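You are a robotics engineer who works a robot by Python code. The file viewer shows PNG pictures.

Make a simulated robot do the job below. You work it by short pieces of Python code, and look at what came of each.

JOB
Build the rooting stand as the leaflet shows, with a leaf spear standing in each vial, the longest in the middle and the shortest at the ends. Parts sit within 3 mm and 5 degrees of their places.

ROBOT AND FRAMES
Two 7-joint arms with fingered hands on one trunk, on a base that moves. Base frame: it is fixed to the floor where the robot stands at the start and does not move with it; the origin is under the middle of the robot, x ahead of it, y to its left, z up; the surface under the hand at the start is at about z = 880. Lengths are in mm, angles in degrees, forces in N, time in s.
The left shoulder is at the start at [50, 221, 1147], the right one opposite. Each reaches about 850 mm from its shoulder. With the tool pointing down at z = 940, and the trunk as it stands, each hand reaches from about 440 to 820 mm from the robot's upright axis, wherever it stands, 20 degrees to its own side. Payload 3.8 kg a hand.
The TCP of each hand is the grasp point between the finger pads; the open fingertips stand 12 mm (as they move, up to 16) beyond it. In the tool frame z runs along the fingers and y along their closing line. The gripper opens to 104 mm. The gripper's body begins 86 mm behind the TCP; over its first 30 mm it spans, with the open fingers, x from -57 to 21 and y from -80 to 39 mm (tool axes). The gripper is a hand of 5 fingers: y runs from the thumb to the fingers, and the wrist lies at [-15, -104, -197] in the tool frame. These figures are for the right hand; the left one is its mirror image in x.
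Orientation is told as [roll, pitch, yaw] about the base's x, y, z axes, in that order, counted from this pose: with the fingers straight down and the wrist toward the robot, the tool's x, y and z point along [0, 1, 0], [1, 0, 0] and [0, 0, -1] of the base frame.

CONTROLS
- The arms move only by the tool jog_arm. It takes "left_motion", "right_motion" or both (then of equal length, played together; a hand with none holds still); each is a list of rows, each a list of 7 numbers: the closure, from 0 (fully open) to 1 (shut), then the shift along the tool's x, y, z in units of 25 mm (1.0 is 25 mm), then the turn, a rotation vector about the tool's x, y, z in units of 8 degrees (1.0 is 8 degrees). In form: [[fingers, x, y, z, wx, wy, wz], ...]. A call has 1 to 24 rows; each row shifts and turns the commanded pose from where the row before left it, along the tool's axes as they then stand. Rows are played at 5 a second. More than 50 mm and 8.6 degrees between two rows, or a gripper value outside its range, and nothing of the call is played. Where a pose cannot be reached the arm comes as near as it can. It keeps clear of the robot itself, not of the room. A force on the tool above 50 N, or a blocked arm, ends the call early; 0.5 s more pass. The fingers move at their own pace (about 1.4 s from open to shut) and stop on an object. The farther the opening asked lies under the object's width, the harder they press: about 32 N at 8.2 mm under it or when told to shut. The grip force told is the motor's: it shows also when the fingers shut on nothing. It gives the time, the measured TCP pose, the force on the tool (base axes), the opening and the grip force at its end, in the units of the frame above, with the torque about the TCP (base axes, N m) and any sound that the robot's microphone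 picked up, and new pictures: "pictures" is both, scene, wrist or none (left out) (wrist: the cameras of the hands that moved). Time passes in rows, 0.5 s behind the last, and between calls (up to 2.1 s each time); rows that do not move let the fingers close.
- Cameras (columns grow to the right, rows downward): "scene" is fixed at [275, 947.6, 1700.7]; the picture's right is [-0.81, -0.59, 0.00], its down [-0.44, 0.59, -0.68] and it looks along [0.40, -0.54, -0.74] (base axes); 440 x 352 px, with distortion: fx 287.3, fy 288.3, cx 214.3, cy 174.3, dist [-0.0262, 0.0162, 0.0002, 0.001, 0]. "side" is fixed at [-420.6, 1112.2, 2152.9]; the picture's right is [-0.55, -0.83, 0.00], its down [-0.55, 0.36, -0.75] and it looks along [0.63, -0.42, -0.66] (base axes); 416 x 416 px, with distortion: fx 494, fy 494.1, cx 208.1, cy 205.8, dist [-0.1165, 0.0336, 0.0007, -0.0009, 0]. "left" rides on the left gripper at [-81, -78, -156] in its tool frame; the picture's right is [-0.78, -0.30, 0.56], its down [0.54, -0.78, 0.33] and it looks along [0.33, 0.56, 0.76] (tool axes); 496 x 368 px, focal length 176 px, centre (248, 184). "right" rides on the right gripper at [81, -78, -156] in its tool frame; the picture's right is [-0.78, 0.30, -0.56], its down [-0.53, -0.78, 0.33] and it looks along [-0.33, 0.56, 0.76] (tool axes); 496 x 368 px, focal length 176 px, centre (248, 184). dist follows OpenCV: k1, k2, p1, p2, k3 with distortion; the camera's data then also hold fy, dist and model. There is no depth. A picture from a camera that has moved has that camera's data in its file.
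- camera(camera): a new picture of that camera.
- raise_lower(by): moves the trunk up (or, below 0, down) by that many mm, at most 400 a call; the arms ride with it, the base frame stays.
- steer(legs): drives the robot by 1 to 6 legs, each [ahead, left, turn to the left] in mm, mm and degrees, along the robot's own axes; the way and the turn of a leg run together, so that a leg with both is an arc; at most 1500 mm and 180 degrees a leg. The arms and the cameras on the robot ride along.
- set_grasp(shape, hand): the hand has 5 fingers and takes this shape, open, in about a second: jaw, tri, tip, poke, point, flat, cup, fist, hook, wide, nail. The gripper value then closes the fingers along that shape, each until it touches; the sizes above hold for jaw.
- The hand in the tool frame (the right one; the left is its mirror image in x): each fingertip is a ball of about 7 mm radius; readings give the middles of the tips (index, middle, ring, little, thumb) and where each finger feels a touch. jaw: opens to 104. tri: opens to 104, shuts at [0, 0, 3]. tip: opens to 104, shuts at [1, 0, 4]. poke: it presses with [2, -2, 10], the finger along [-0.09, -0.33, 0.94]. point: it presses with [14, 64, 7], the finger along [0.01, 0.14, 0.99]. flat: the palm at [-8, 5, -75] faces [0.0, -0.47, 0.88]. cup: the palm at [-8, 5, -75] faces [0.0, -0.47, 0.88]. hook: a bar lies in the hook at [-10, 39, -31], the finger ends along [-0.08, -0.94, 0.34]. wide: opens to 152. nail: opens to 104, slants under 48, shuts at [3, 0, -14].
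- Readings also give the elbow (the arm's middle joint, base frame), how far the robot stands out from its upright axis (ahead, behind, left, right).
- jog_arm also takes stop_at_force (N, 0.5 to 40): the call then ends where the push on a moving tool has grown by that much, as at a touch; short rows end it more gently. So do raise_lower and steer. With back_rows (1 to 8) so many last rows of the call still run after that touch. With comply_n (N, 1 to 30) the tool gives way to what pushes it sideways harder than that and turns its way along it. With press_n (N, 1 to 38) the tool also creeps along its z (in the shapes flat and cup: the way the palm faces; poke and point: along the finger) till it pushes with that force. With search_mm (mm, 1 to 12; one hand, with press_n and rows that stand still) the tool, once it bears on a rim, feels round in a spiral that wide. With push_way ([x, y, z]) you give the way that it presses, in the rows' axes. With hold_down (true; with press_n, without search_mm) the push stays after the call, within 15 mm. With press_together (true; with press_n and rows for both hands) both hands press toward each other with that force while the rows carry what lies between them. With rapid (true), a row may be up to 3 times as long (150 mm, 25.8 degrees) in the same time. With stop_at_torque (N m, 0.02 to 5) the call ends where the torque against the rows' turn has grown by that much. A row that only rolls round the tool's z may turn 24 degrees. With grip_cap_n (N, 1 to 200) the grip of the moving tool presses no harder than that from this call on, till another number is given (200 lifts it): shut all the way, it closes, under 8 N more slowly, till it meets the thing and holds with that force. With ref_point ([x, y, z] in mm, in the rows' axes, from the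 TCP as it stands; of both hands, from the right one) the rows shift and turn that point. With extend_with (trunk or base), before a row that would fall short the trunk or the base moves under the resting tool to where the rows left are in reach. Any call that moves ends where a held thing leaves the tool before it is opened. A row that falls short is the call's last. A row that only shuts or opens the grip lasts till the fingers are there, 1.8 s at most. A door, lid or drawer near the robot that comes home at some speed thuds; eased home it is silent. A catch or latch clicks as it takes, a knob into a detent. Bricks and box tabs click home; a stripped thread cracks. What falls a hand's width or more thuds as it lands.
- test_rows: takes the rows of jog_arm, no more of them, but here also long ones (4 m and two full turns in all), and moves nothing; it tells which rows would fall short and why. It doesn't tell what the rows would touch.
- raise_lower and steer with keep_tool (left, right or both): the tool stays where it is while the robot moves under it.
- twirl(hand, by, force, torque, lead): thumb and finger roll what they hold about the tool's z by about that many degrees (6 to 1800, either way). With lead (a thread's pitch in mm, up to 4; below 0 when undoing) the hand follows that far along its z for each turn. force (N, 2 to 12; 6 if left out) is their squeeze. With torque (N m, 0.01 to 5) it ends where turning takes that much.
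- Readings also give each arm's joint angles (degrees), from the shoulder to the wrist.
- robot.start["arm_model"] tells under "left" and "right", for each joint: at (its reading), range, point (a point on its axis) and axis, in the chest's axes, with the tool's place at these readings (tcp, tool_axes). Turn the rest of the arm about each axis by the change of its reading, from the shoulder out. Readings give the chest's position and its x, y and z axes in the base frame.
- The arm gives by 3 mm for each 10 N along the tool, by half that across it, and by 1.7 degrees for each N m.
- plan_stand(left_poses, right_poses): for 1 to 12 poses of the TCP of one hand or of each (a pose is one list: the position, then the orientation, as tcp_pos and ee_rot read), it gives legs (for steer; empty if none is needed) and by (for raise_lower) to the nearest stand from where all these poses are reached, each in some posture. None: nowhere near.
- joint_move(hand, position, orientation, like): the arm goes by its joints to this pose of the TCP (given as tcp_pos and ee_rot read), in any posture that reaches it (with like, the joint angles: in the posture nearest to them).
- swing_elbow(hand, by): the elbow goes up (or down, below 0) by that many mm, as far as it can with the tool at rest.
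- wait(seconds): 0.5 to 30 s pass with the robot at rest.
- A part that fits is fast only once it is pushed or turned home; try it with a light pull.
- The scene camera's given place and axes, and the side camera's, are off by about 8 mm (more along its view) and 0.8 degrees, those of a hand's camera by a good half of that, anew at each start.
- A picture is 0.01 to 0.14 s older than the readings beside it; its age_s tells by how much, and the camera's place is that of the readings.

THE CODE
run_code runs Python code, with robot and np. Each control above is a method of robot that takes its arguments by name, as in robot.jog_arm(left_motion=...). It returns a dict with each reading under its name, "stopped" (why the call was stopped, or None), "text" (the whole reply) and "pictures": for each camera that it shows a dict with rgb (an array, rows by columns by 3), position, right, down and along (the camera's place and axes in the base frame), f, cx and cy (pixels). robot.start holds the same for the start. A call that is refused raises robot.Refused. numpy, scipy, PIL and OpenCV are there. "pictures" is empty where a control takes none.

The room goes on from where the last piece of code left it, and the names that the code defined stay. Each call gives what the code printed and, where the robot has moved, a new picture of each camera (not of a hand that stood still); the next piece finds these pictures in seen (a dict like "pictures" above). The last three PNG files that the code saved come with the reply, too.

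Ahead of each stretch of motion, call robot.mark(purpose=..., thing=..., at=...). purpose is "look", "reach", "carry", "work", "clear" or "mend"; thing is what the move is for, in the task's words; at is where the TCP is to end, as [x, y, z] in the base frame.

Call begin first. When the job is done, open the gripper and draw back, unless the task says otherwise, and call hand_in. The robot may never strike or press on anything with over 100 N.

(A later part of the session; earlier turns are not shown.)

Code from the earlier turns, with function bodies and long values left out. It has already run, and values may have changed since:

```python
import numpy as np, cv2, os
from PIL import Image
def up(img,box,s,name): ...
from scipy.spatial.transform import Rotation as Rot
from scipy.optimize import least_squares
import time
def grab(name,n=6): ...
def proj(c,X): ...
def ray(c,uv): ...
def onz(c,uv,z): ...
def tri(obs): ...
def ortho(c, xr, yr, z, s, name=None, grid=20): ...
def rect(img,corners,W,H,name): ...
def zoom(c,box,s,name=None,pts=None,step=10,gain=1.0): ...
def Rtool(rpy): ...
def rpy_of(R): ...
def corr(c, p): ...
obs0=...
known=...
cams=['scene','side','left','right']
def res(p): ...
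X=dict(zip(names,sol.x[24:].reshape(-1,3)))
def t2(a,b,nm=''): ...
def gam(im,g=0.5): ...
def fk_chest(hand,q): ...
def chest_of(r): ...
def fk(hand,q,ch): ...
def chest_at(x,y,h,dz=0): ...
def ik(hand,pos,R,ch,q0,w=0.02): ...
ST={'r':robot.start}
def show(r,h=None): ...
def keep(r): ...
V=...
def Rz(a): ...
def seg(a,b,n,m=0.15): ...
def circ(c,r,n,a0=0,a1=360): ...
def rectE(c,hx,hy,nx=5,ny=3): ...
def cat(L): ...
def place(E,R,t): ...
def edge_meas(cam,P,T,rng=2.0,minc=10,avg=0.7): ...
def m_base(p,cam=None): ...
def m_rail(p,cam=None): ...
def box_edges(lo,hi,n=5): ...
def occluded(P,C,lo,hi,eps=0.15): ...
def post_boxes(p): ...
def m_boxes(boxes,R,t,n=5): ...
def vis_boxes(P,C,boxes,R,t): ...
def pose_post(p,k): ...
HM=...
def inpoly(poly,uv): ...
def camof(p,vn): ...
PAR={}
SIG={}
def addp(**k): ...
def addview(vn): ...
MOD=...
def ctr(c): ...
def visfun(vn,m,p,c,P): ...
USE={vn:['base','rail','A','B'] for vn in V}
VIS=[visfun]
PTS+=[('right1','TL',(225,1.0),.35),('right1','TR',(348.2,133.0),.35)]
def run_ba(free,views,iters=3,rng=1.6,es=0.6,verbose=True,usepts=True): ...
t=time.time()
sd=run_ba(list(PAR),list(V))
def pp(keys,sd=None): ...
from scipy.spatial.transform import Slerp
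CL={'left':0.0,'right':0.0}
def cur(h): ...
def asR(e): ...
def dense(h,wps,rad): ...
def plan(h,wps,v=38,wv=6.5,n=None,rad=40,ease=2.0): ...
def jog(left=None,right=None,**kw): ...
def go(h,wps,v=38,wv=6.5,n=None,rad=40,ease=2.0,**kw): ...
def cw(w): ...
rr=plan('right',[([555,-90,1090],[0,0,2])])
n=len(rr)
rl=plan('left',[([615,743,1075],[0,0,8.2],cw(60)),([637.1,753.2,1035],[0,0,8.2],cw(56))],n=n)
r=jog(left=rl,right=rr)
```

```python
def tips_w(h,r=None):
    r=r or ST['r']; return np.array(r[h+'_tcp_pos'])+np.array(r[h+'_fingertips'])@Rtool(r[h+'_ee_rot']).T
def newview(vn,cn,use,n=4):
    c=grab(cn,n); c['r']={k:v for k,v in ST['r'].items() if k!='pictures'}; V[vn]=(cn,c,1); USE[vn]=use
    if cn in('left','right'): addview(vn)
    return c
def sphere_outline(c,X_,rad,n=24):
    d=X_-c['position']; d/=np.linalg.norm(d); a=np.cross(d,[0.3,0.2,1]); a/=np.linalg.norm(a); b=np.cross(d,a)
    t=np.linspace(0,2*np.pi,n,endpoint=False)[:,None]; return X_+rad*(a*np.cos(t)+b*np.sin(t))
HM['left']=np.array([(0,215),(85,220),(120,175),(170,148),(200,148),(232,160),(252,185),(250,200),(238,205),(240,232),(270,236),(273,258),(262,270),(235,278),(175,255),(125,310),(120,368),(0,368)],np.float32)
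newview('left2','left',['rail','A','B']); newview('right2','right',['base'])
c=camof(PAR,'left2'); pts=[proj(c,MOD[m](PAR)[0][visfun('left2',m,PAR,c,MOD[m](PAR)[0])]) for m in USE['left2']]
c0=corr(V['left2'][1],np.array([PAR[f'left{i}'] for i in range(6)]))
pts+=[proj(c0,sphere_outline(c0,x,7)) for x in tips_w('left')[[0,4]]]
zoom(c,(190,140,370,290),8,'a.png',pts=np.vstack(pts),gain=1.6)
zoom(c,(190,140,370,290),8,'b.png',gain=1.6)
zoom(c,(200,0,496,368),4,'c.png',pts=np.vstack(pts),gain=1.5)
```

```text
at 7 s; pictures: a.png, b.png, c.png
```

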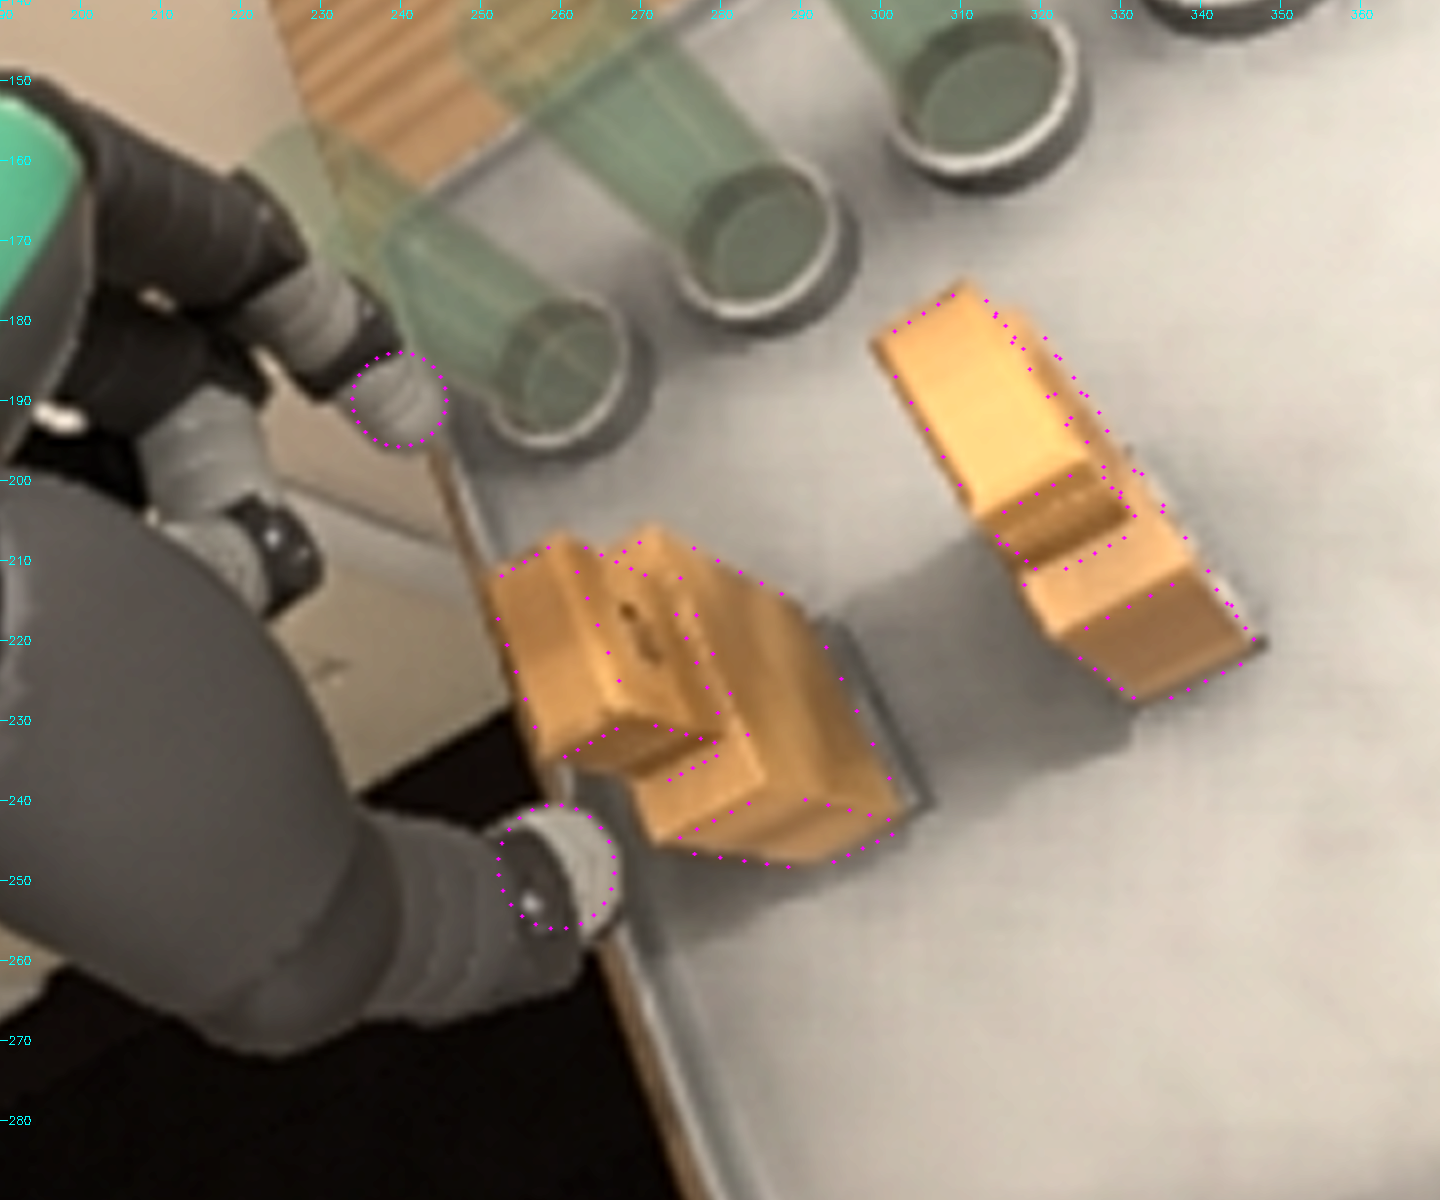

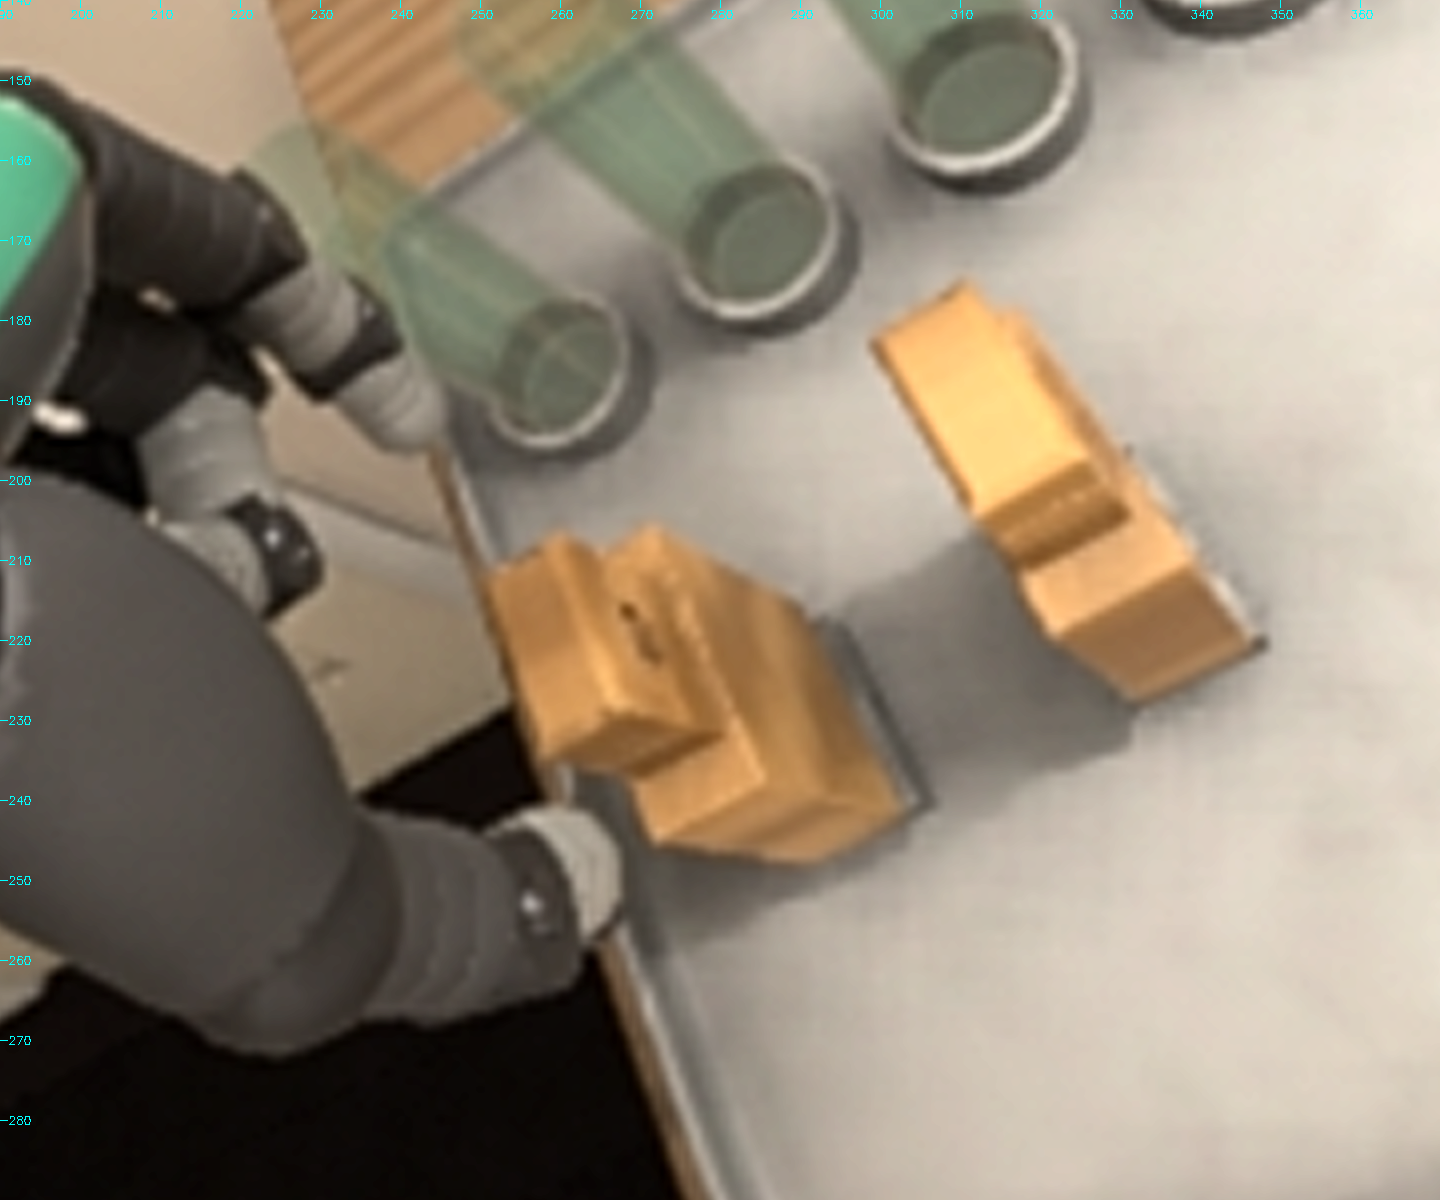

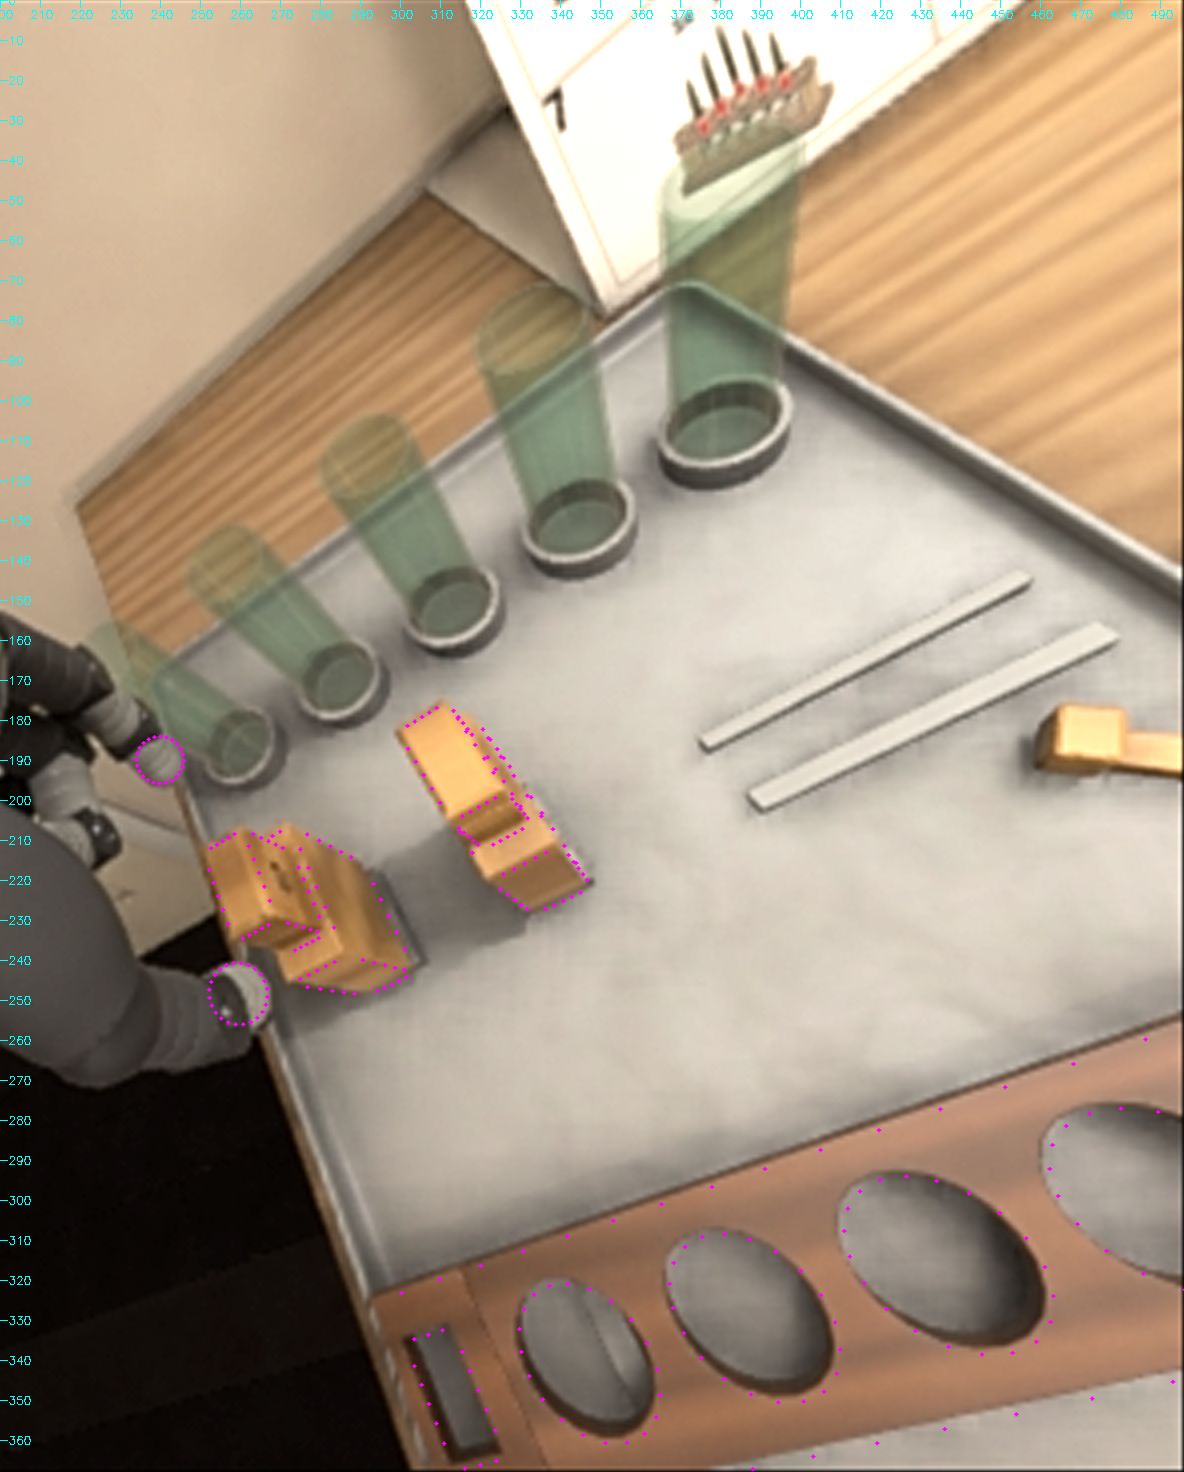

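```python
TIPS=[('left2',0,(239.7,190.0)),('left2',4,(259.7,248.8))]
for vn,i,uv in TIPS:
    nm=f'tip{vn}{i}'; known[nm]=tips_w('left',V[vn][1]['r'])[i]; PTS.append((vn,nm,uv,0.7))
for k in ['ox','oy']: PAR[k]=0; SIG[k]=(0,0.5)
PAR['oyaw']=0; SIG['oyaw']=(0,0.05)
PTS+=[('right2','C1',(163.6,205.3),.6),('right2','C2',(189.0,221.6),.6)][:0]
sd=run_ba(list(PAR),list(V),iters=4,rng=2.5)
pp([k for k in PAR if k[0] not in 'CST'],sd)
def ov(vn,box,s,name,gain=1.5,extra=None,mods=None):
    c=camof(PAR,vn); pts=[]
    for m in (mods or USE[vn]):
        P=MOD[m](PAR)[0]; pts.append(proj(c,P[VIS[0](vn,m,PAR,c,P)]))
    if extra is not None: pts.append(proj(c,extra))
    return zoom(c,box,s,name,pts=np.vstack(pts),gain=gain)
ov('left2',(230,160,496,368),5,'a.png')
```

```text
scene0 base 132 med|r| px 0.14; scene0 rail 166 med|r| px 0.12; scene0 A 73 med|r| px 0.15; scene0 B 78 med|r| px 0.11; side0 base 85 med|r| px 0.11; side0 rail 163 med|r| px 0.1; side0 A 75 med|r| px 0.15; side0 B 77 med|r| px 0.14; left0 base 132 med|r| px 0.16; left0 rail 59 med|r| px 0.13; right0 base 114 med|r| px 0.08; left1 base 84 med|r| px 0.07; left1 rail 154 med|r| px 0.1; left1 A 77 med|r| px 0.19; left1 B 59 med|r| px 0.17; right1 base 105 med|r| px 0.17; right1 rail 31 med|r| px 0.09; right1 A 5 med|r| px 0.17; left2 rail 102 med|r| px 0.1; left2 A 80 med|r| px 0.22; left2 B 72 med|r| px 0.2; right2 base 69 med|r| px 0.11; 
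scene0=-3.88±2.07, scene1=3.96±1.89, scene2=1.30±1.25, scene3=-0.23±0.11, scene4=0.28±0.12, scene5=-0.06±0.10, side0=2.76±3.41, side1=4.99±3.65, side2=-1.32±2.41, side3=0.57±0.13, side4=0.60±0.11, side5=0.00±0.09, left0=3.41±0.70, left1=2.27±0.78, left2=0.65±1.14, left3=0.00±0.08, left4=-0.19±0.08, left5=-0.09±0.08, right0=2.83±1.24, right1=-0.13±1.12, right2=-3.09±1.25, right3=0.02±0.13, right4=-0.36±0.12, right5=-0.11±0.09, ox=0.02±0.38, oy=0.11±0.41, oyaw=0.00±0.04, sc=1.00±0.00, bx=662.38±0.89, by=303.83±0.74, bz=904.49±1.27, byaw=11.59±0.10, rH=17.86±0.06, md=137.88±0.21, bma=14.93±0.25, bmb=8.07±0.16, rx=516.43±0.62, ry=636.26±0.68, rz=903.95±1.24, ryaw=9.40±0.09, rR=18.23±0.06, rma=15.75±0.18, rmb=8.79±0.14, rw=27.86±0.10, Ax=648.80±0.66, Ay=685.30±0.70, Ayaw=8.46±0.37, Bx=638.55±0.65, By=754.20±0.76, Byaw=7.96±0.51, pz=972.34±1.27, pw=23.76±0.17, pt=10.70±0.13, ph=68.21±0.70, tw=14.91±0.13, tt=7.64±0.11, th=33.28±0.43, left0_0=0.13±0.28, left0_1=0.05±0.29, left0_2=0.01±0.28, left0_3=-0.01±0.05, left0_4=0.03±0.05, left0_5=-0.01±0.05, right0_0=0.06±0.28, right0_1=-0.06±0.28, right0_2=-0.07±0.28, right0_3=0.01±0.05, right0_4=-0.00±0.05, right0_5=0.03±0.05, left1_0=-0.16±0.26, left1_1=-0.11±0.27, left1_2=0.10±0.27, left1_3=0.03±0.05, left1_4=-0.06±0.05, left1_5=-0.00±0.05, right1_0=-0.02±0.29, right1_1=-0.02±0.28, right1_2=0.07±0.28, right1_3=0.01±0.05, right1_4=0.00±0.05, right1_5=-0.02±0.05, left2_0=0.07±0.27, left2_1=0.08±0.28, left2_2=-0.11±0.28, left2_3=-0.01±0.05, left2_4=0.03±0.05, left2_5=0.01±0.05, right2_0=-0.01±0.29, right2_1=0.08±0.28, right2_2=-0.02±0.29, right2_3=-0.02±0.05, right2_4=-0.02±0.05, right2_5=-0.01±0.05
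at 7 s; pictures: a.png
```

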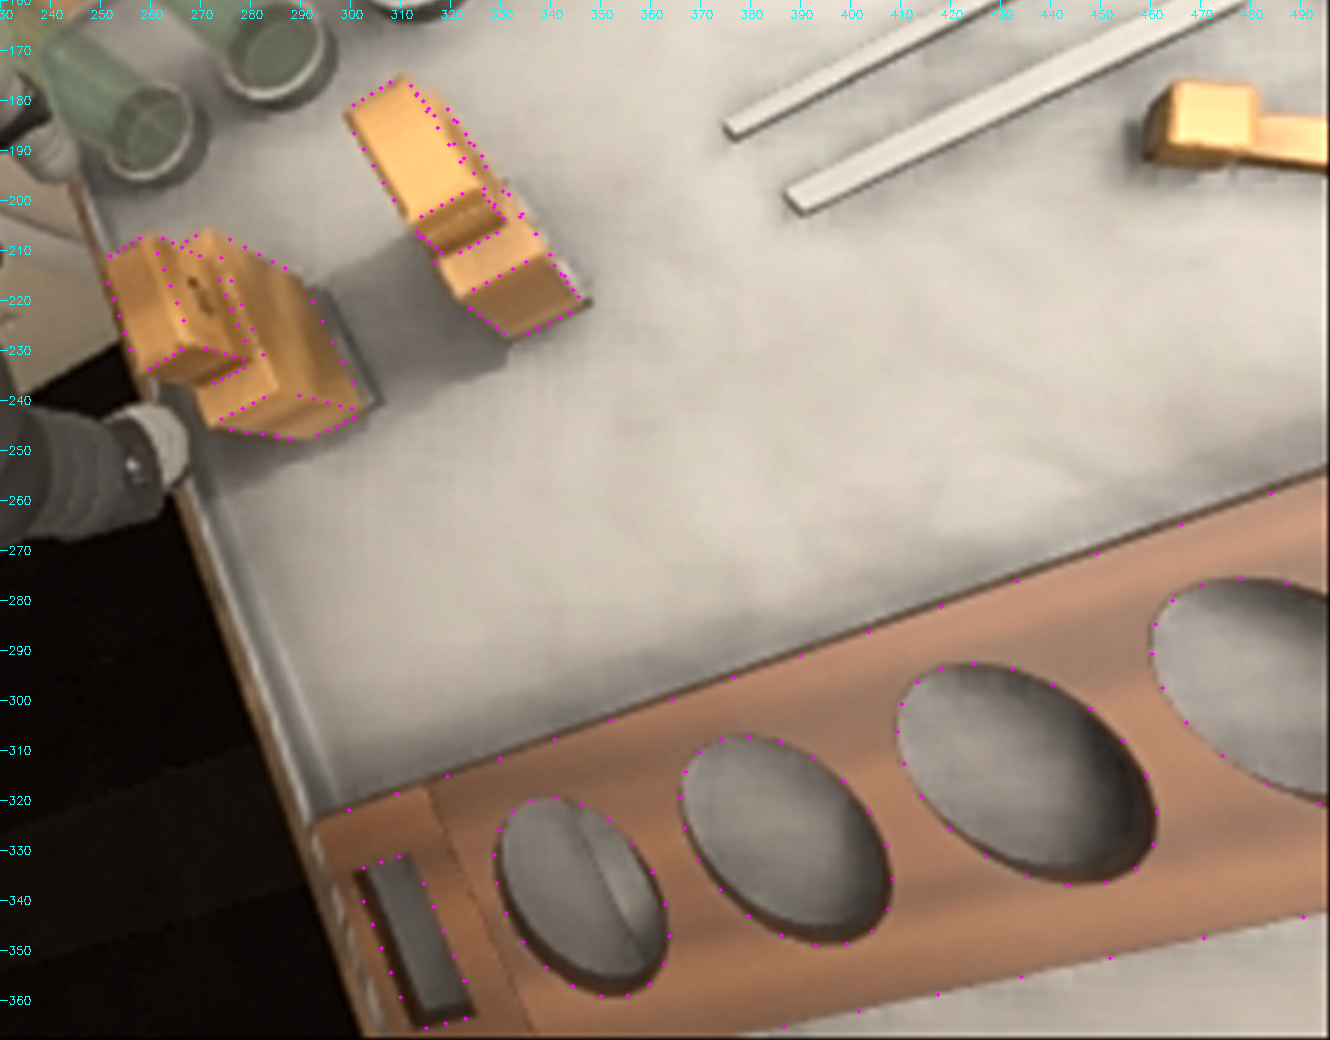

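```python
def hold(c,n=1): return [[float(c),0,0,0,0,0,0] for i in range(n)]
tgt=np.array([638.55,754.2,990.5])-Rz(8.2)@np.array([-0.4,0.5,0])
robot.mark(purpose='reach',thing='post',at=list(tgt))
rows=plan('left',[(tgt,[0,0,8.2],cw(46))],v=20,ease=1.5)+hold(cw(40))+hold(1)
r=jog(left=rows,grip_cap_n=24)
print(tips_w('left'))
```

```text
left pos [638.6, 754.3, 989.3] rot [0.1, 0.0, 8.2] F [0.7, -0.5, 0.4] T [0.01, 0.01, 0.01] w 24.7 gf 24.7
   q [-30.4, 116.9, 26.5, 83.7, 107.3, -41.5, 8.9] el [214.3, 713.3, 1241.9] tips [[0.4, 19.8, 2.8], [8.6, -4.3, -53.2], [24.3, -6.7, -61.2], [36.4, -7.0, -66.7], [-0.1, -18.1, 2.1]]
{'left_mean force': [-0.04, 0.05, -0.09], 'left_touch': [[-0.3, 16.1, 3.0], None, None, None, [0.1, -14.0, 2.5]], 'right_mean force': [0.24, -0.09, -0.09], "left joints allow a turn about the tool's z of": [70.0, -120.0]}
[[ 658.14  757.52  986.5 ]
 [ 633.13  762.11 1042.51]
 [ 628.52  777.29 1050.54]
 [ 626.5   789.21 1056.06]
 [ 620.7   751.62  987.2 ]]
at 9 s; pictures: scene, left, side
```

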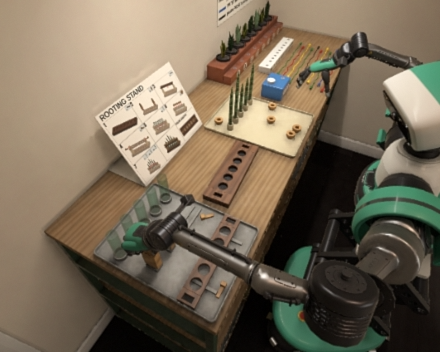

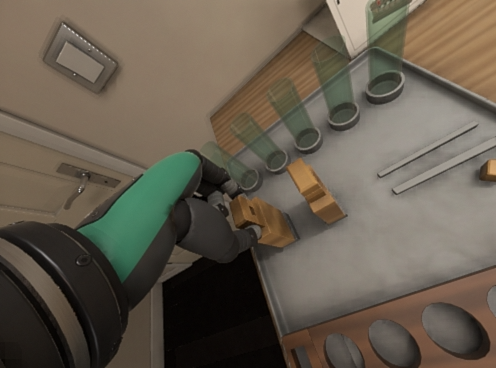

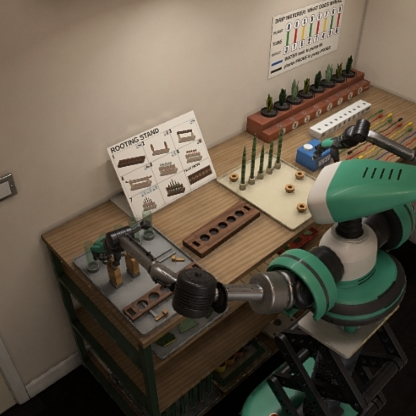

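```python
newview('left3','left',['rail','A','B'])
def bpt(v,u,z=0): return np.array([PAR['bx'],PAR['by'],PAR['bz']])+Rz(PAR['byaw'])@np.array([v,u,z])
MR=bpt(0,-PAR['md']); ML=bpt(0,PAR['md']); print(MR,ML)
p0,_=cur('left')
wps=[(p0+[0,0,42],None,1),([572,735,1045],None,1),([585,600,1050],[0,0,9],1),([680,215,1045],[0,0,11.6],1),([MR[0]-0.8,MR[1],1022],[0,0,11.6],1)]
rows=plan('left',wps,v=40,rad=[20,40,60,30],ease=2.5); print(len(rows)); print(np.array([p for p,_ in plan.poses]))
print(robot.test_rows(left_motion=rows)['text'])
ov('left3',(200,130,380,280),7,'a.png')
```

```text
[690.08 168.77 904.49] [634.68 438.9  904.49]
20
[[ 638.6   754.3   994.36]
 [ 637.55  754.   1019.82]
 [ 607.7   745.34 1037.66]
 [ 578.87  722.59 1044.38]
 [ 576.88  684.36 1046.88]
 [ 580.71  645.77 1048.26]
 [ 586.    607.34 1049.16]
 [ 593.1   569.19 1049.43]
 [ 601.93  531.4  1049.11]
 [ 611.22  493.73 1048.62]
 [ 620.52  456.05 1048.13]
 [ 629.82  418.38 1047.64]
 [ 639.11  380.7  1047.15]
 [ 648.41  343.03 1046.66]
 [ 657.71  305.35 1046.17]
 [ 667.    267.68 1045.68]
 [ 676.22  230.02 1044.43]
 [ 684.15  194.25 1034.52]
 [ 688.51  172.63 1023.92]
 [ 689.28  168.77 1022.  ]]
left hand would fall short: row 15, 16, 17, 18, 19, 20 (row 15: joint 1, 2 at its end (1 is at the shoulder); short by 36.0 mm and 0.0 degrees; another posture of the arm reaches the last pose; with extend_with the robot looks for a place from which the rows are in reach)
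left fingertips at the last pose, as now bent (base frame): [[707.0, 174.0, 1023.0], [682.0, 178.0, 1079.0], [676.0, 193.0, 1087.0], [674.0, 204.0, 1093.0], [670.0, 166.0, 1024.0]]
at 9 s; pictures: scene, side, a.png
```

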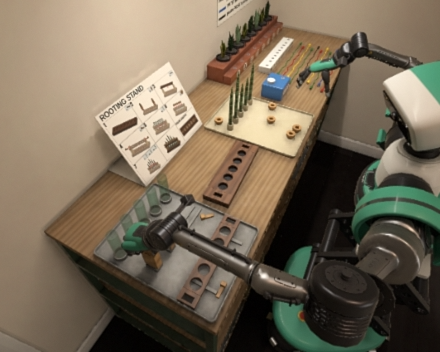

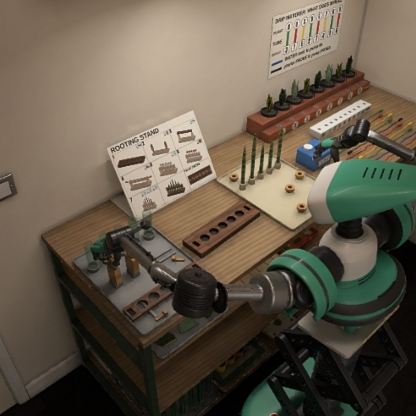

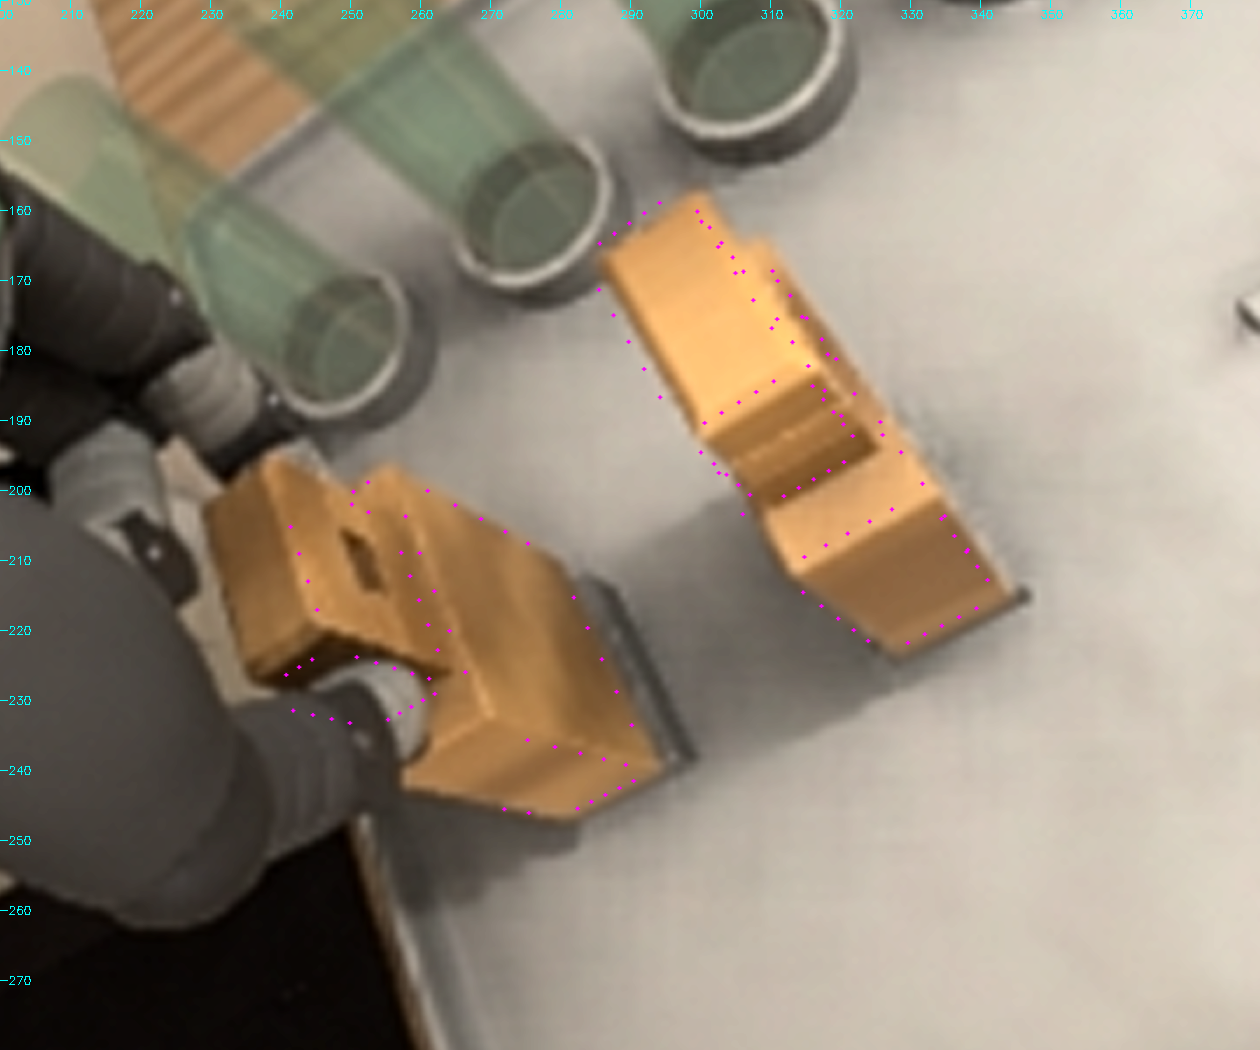

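```python
robot.mark(purpose='carry',thing='post',at=[float(MR[0]),float(MR[1]),990])
r=go('left',[(p0+[0,0,42],None,1),([590,742,1045],None,1)],v=25,rad=20,ease=1.5)
r=keep(robot.swing_elbow(hand='left',by=-230)); show(r,'left')
wps=[([572,690,1048],None,1),([585,580,1050],[0,0,9],1),([680,215,1045],[0,0,11.6],1),([MR[0]-0.8,MR[1],1022],[0,0,11.6],1)]
rows=plan('left',wps,v=40,rad=[40,60,30],ease=2.5); print(len(rows)); 
print(robot.test_rows(left_motion=rows)['text'])
```

```text
6 rows
left pos [590.7, 742.2, 1046.2] rot [0.1, -0.1, 8.3] F [0.1, -0.5, -0.1] T [0.04, 0.02, 0.04] w 24.7 gf 24.0
   q [-10.4, 107.2, 21.6, 94.7, 98.5, -54.6, 13.2] el [156.9, 728.6, 1228.1] tips [[0.4, 19.8, 2.8], [8.4, -3.0, -58.6], [25.1, -3.4, -66.2], [37.4, -6.2, -70.9], [-0.1, -18.1, 2.1]]
{'left_touch': [[0.7, 16.3, 2.6], None, None, None, [-0.2, -13.8, 2.7]], "left joints allow a turn about the tool's z of": [100.0, -140.0]}
left pos [590.4, 742.1, 1045.9] rot [0.1, 0.0, 8.3] F [0.2, -0.2, -0.8] T [-0.01, 0.02, -0.02] w 24.0 gf 24.0
   q [-65.0, 97.9, 87.0, 94.7, 85.1, -67.4, 13.6] el [163.9, 739.2, 1165.8] tips [[-0.2, 19.3, 3.2], [8.7, -3.0, -59.1], [25.1, -3.4, -66.2], [37.4, -6.2, -70.9], [0.8, -19.5, 3.0]]
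{'left_touch': [[-0.5, 15.4, 1.9], None, None, None, [1.3, -14.6, 2.7]], 'left hand out of reach, approached as far as the arm can': 'row 1'}
18
left hand would fall short: row 13, 14, 15, 16, 17, 18 (row 13: joint 1, 2 at its end (1 is at the shoulder); short by 39.0 mm and 0.0 degrees; another posture of the arm reaches the last pose; with extend_with the robot looks for a place from which the rows are in reach)
left fingertips at the last pose, as now bent (base frame): [[705.0, 173.0, 1022.0], [682.0, 177.0, 1084.0], [677.0, 194.0, 1091.0], [673.0, 204.0, 1096.0], [668.0, 166.0, 1022.0]]
at 13 s; pictures: scene, left, side
```

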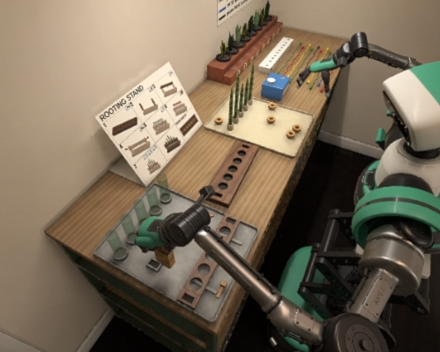

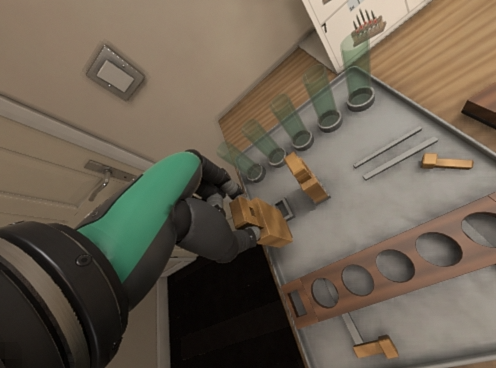

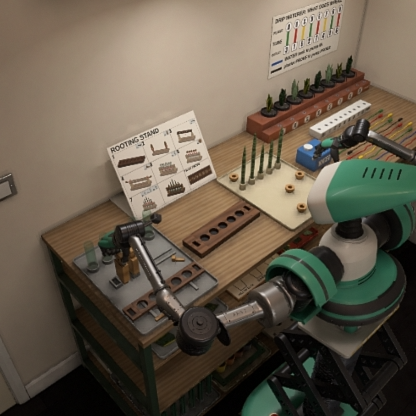

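```python
ch=chest_of(ST['r']); qa=np.array(ST['r']['left_joint angles'])
def jpath(h,qa,qb,n=11):
    out=[]
    for t in np.linspace(0,1,n):
        p,R,pts=fk(h,qa+(qb-qa)*t,ch); out.append(np.r_[p,rpy_of(R),p+R[:,2]*103,pts[3]])
    return np.array(out)
for tg,e,q0 in [([689,169,1060],[0,0,11.6],[69,-10,-54,78,13,-101,58]),([620,480,1090],[0,0,10],[40,40,-25,115,40,-95,45]),([560,640,1080],[0,0,8.2],[15,65,10,115,65,-85,25])]:
    q,err,el,mg=ik('left',np.array(tg,float),Rtool(e),ch,q0); print(tg,np.round(q),err,mg)
    print(np.round(jpath('left',qa,q)))
```

```text
[689, 169, 1060] [  81.  -15.  -48.   71.   17. -107.   54.] 0.003966497566944351 7.99699833412005
[[ 590.  742. 1047.    0.   -0.    8.  590.  742.  944.  164.  739. 1166.]
 [ 514.  849. 1030.    0.    2.   26.  511.  848.  927.  111.  739. 1146.]
 [ 440.  906.  974.   -4.    7.   42.  435.  894.  872.   75.  730. 1101.]
 [ 399.  907.  889.   -9.   15.   52.  395.  877.  791.   65.  711. 1043.]
 [ 411.  854.  803.  -14.   25.   54.  406.  805.  712.   87.  685.  982.]
 [ 470.  760.  745.  -19.   34.   50.  461.  697.  663.  138.  650.  935.]
 [ 554.  639.  736.  -23.   38.   41.  536.  570.  662.  208.  609.  912.]
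 [ 634.  508.  779.  -24.   37.   30.  605.  444.  704.  285.  561.  919.]
 [ 688.  381.  860.  -20.   30.   21.  655.  332.  776.  354.  507.  956.]
 [ 706.  267.  959.  -11.   18.   16.  681.  240.  863.  401.  450. 1016.]
 [ 689.  169. 1060.   -0.   -0.   12.  689.  169.  957.  420.  391. 1085.]]
[620, 480, 1090] [  69.   33.  -28.  111.   42. -113.   39.] 0.006755282717563184 1.8897467027535413
[[ 590.  742. 1047.    0.   -0.    8.  590.  742.  944.  164.  739. 1166.]
 [ 545.  792. 1048.    2.    2.   17.  541.  795.  945.  132.  740. 1159.]
 [ 504.  823. 1035.    2.    3.   24.  497.  823.  932.  107.  739. 1138.]
 [ 476.  832. 1010.   -0.    6.   30.  467.  826.  908.   94.  734. 1108.]
 [ 468.  820.  982.   -4.    9.   33.  458.  806.  881.   96.  728. 1072.]
 [ 481.  789.  959.   -7.   12.   32.  470.  768.  859.  114.  718. 1038.]
 [ 510.  742.  950.   -9.   13.   30.  498.  716.  851.  148.  706. 1010.]
 [ 547.  683.  960.  -11.   13.   25.  534.  656.  861.  193.  692.  994.]
 [ 582.  617.  989.  -10.   11.   20.  571.  594.  890.  246.  674.  995.]
 [ 609.  548. 1035.   -6.    6.   15.  601.  534.  933.  299.  653. 1012.]
 [ 620.  480. 1090.   -0.   -0.   10.  620.  480.  987.  347.  628. 1047.]]
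[560, 640, 1080] [  50.   60.   -6.  113.   62. -100.   23.] 0.014652178407438534 14.662712850953994
[[ 590.  742. 1047.    0.   -0.    8.  590.  742.  944.  164.  739. 1166.]
 [ 563.  768. 1057.    2.    0.   12.  561.  772.  954.  144.  740. 1165.]
 [ 537.  787. 1060.    3.    1.   16.  534.  792.  957.  126.  740. 1157.]
 [ 516.  797. 1057.    3.    2.   19.  512.  801.  955.  114.  739. 1143.]
 [ 503.  798. 1051.    1.    2.   21.  497.  799.  948.  108.  738. 1125.]
 [ 497.  789. 1043.   -0.    3.   21.  492.  787.  940.  109.  736. 1105.]
 [ 501.  772. 1038.   -2.    4.   21.  496.  767.  935.  119.  733. 1085.]
 [ 512.  747. 1037.   -3.    4.   19.  507.  740.  934.  136.  730. 1068.]
 [ 527.  716. 1043.   -3.    3.   16.  523.  709.  941.  160.  725. 1057.]
 [ 544.  679. 1058.   -2.    2.   12.  542.  675.  955.  190.  720. 1052.]
 [ 560.  640. 1080.   -0.   -0.    8.  560.  640.  977.  222.  713. 1055.]]
at 13 s; pictures: none, as the robot has not moved
```

```python
def jac(h,q,ch):
    p,R,_=fk(h,q,ch); J=np.zeros((6,7))
    for i in range(7):
        d=q.copy(); d[i]+=0.01; p2,R2,_=fk(h,d,ch); J[:3,i]=(p2-p)/0.01; J[3:,i]=np.degrees(Rot.from_matrix(R2@R.T).as_rotvec())/0.01
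    return p,R,J
def simq(h,q,poses,ch,sub=6):
    q=np.array(q,float); out=[]
    for P,Q in poses:
        for k in range(sub):
            p,R,J=jac(h,q,ch); e=np.r_[P-p,np.degrees(Rot.from_matrix(Q@R.T).as_rotvec())]/(sub-k)
            q=q+np.linalg.pinv(J)@e
        out.append(q.copy())
    return np.array(out)
def line(a,b,n=10):
    sl=Slerp([0,1],Rot.from_matrix([asR(a[1]),asR(b[1])])); return [(np.array(a[0])+(np.array(b[0])-np.array(a[0]))*t,sl(t).as_matrix()) for t in np.linspace(0,1,n+1)[1:]]
print(np.round(simq('left',[19.3,83.7,31.3,116.3,87.3,-97.3,23.1],line(([466.7,672.7,1158],[0,0,8.2]),([638,752,1034],[0,0,8.2])),ch))[[2,5,9]])
print(np.round(simq('right',[108.3,13.3,-67.1,81.5,-118.6,100.6,-119.8],line(([669,323,1160],[0,0,8.2]),([555,-89,1089],[0,0,2])),ch))[[2,5,9]])
for tg,q0 in [([560,640,1080],[15,65,10,115,65,-85,25]),([570,640,1075],[35,55,-5,113,58,-100,20])]:
    q,err,el,mg=ik('left',np.array(tg,float),Rtool([0,0,8.2]),ch,q0); print(np.round(q),el)
    print(np.round(jpath('left',qa,q))[:,6:9].min(0))
    print(np.round(simq('left',q,line((tg,[0,0,8.2]),([689,169,1022],[0,0,11.6])),ch)))
```

```text
[[ 14.  91.  23. 109.  88. -81.  20.]
 [ -1. 105.  21. 100.  96. -63.  17.]
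 [-26. 118.  28.  83. 109. -47.   8.]]
[[ 102.   37.  -62.  108. -114.  104. -117.]
 [  95.   63.  -54.  124. -106.  100. -122.]
 [  89.  105.  -54.  132.  -91.   79. -144.]]
[  50.   60.   -6.  113.   62. -100.   23.] [ 222.3   713.14 1055.46]
[492. 640. 934.]
[[  55.   55.  -14.  116.   58. -103.   30.]
 [  60.   49.  -21.  117.   53. -106.   36.]
 [  63.   42.  -28.  117.   48. -108.   41.]
 [  67.   36.  -34.  115.   43. -110.   45.]
 [  70.   29.  -40.  112.   39. -111.   49.]
 [  72.   22.  -45.  108.   35. -111.   53.]
 [  75.   14.  -49.  101.   32. -110.   56.]
 [  77.    7.  -53.   94.   29. -109.   58.]
 [  79.   -1.  -55.   85.   27. -106.   60.]
 [  82.   -9.  -57.   73.   25. -103.   62.]]
[  50.   55.   -5.  112.   57. -103.   21.] [ 239.43  701.08 1039.74]
[482. 640. 921.]
[[  54.   50.  -12.  114.   53. -105.   27.]
 [  58.   45.  -19.  116.   49. -107.   33.]
 [  62.   39.  -25.  116.   44. -109.   38.]
 [  65.   33.  -32.  114.   40. -111.   43.]
 [  68.   26.  -37.  111.   36. -111.   47.]
 [  70.   19.  -42.  107.   32. -112.   50.]
 [  73.   12.  -47.  101.   29. -111.   53.]
 [  75.    5.  -50.   93.   26. -109.   56.]
 [  77.   -2.  -53.   84.   24. -107.   58.]
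 [  80.  -10.  -55.   73.   22. -103.   60.]]
at 13 s; pictures: none, as the robot has not moved
```

```python
r=keep(robot.joint_move(hand='left',position=[560,640,1080],orientation=[0,0,8.2],like=[50,60,-6,113,62,-100,23])); show(r,'left')
wps=[([675,230,1045],[0,0,11.6],1),([MR[0]-0.8,MR[1],1022],[0,0,11.6],1)]
rows=plan('left',wps,v=40,rad=40,ease=2.5); print(len(rows)); 
t=robot.test_rows(left_motion=rows)['text']; print(t)
if 'every row is in reach' in t and r['left_width']>20: r=jog(left=rows)
```

```text
left pos [560.4, 640.1, 1078.4] rot [0.1, -0.1, 8.3] F [0.4, 0.1, -0.7] T [0.04, -0.03, 0.02] w 24.1 gf 23.8
   q [54.3, 70.0, -16.3, 113.3, 69.4, -91.9, 27.3] el [195.3, 733.2, 1094.0] tips [[-0.2, 19.3, 3.2], [8.7, -3.0, -59.1], [25.1, -3.4, -66.2], [37.4, -6.2, -70.9], [-0.3, -19.1, 3.2]]
{'left_touch': [[-0.6, 15.6, 2.7], None, None, None, [-0.1, -13.9, 3.2]]}
15
every row is in reach
left fingertips at the last pose, as now bent (base frame): [[707.0, 172.0, 1021.0], [683.0, 177.0, 1083.0], [679.0, 193.0, 1090.0], [675.0, 204.0, 1095.0], [669.0, 165.0, 1021.0]]
left pos [689.2, 167.2, 1023.6] rot [0.1, -0.1, 11.4] F [0.5, 0.7, -0.1] T [0.03, -0.01, -0.01] w 24.1 gf 24.1
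   q [98.1, -2.7, -77.2, 73.4, 50.0, -93.1, 73.8] el [435.3, 447.0, 1153.3] tips [[-0.2, 19.3, 3.2], [8.7, -3.0, -59.1], [25.1, -3.4, -66.2], [37.4, -6.2, -70.9], [-0.3, -19.1, 3.2]]
{'left_touch': [[-0.2, 16.2, 3.9], None, None, None, [-0.4, -14.2, 3.0]], "left joints allow a turn about the tool's z of": [110.0, -40.0]}
at 21 s; pictures: scene, left, side
```

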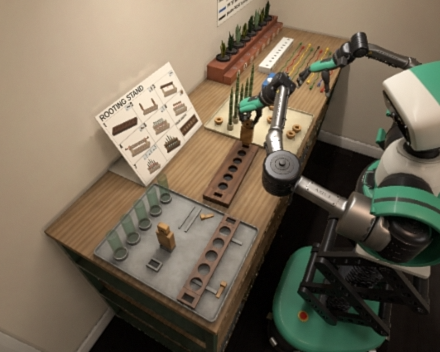

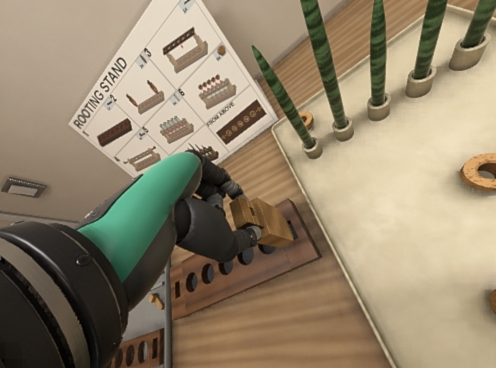

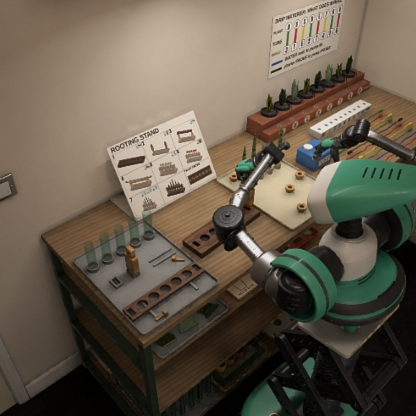

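```python
addp(bw=(14.2,1),bt=(7.3,1),bh=(16,3))
def post_boxes3(p): return post_boxes(p)+[([-p['bw'],-p['bt'],-p['ph']-p['bh']],[p['bw'],p['bt'],-p['ph']])]
def pose6(p,k): return Rot.from_euler('xyz',[p[k+'r'],p[k+'p'],p[k+'w']],degrees=True).as_matrix(),np.array([p[k+'x'],p[k+'y'],p[k+'z']])
def add6(k,pos,rpy,sp=5,sa=3):
    addp(**{k+'x':(pos[0],sp),k+'y':(pos[1],sp),k+'z':(pos[2],sp),k+'r':(rpy[0],sa),k+'p':(rpy[1],sa),k+'w':(rpy[2],sa)})
def k6(k): return [k+a for a in 'xyzrpw']
def vk(vn): return [f'{vn}_{i}' for i in range(6)]
OBJ={}  # name -> (boxes fn, pose fn)
for k in 'AB': OBJ[k]=(post_boxes,lambda p,k=k:pose_post(p,k))
def addobj(k,bf,pos,rpy,n=6,sp=5,sa=3):
    add6(k,pos,rpy,sp,sa); OBJ[k]=(bf,lambda p,k=k:pose6(p,k)); MOD[k]=lambda p,k=k,bf=bf:m_boxes(bf(p),*pose6(p,k),n)
MASK={}; OCC={}
def visfun2(vn,m,p,c,P):
    v=np.ones(len(P),bool); cn=V[vn][0]; uv=proj(c,P)
    if vn in MASK:
        for poly in MASK[vn]: v&=~inpoly(np.array(poly,np.float32),uv)
    elif cn in HM: v&=~inpoly(HM[cn],uv)
    if vn=='side0': v&=~inpoly(np.array([(222,190),(300,170),(300,240),(235,221),(222,216)],np.float32),uv)
    for k in USE[vn]+OCC.get(vn,[]):
        if k in OBJ: v&=vis_boxes(P,ctr(c),OBJ[k][0](p),*OBJ[k][1](p))
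    return v
VIS[0]=visfun2
LM_post=[(0,215),(85,220),(120,175),(170,148),(200,148),(232,165),(246,194),(236,194),(227,203),(234,228),(250,222),(263,228),(262,240),(252,252),(225,268),(175,255),(125,310),(120,368),(0,368)]
MASK['left3']=[LM_post]
p,R=cur('left'); addobj('P1',post_boxes3,p+R@np.array([0,1,17]),[0,0,11.4])
newview('left4','left',['base','P1']); MASK['left4']=[LM_post]
newview('scene4','scene',['base','P1']); newview('right4','right',['base','P1'])
ov('left4',(165,175,335,325),8,'a.png',gain=1.8)
i1=ov('scene4',(225,100,275,165),12,None); i2=zoom(V['scene4'][1],(225,100,275,165),12,None,gain=1.5); Image.fromarray(np.hstack([i1,i2])).save('b.png')
ov('right4',(0,0,200,150),6,'c.png',gain=1.3)
```

```text
at 21 s; pictures: a.png, b.png, c.png
```

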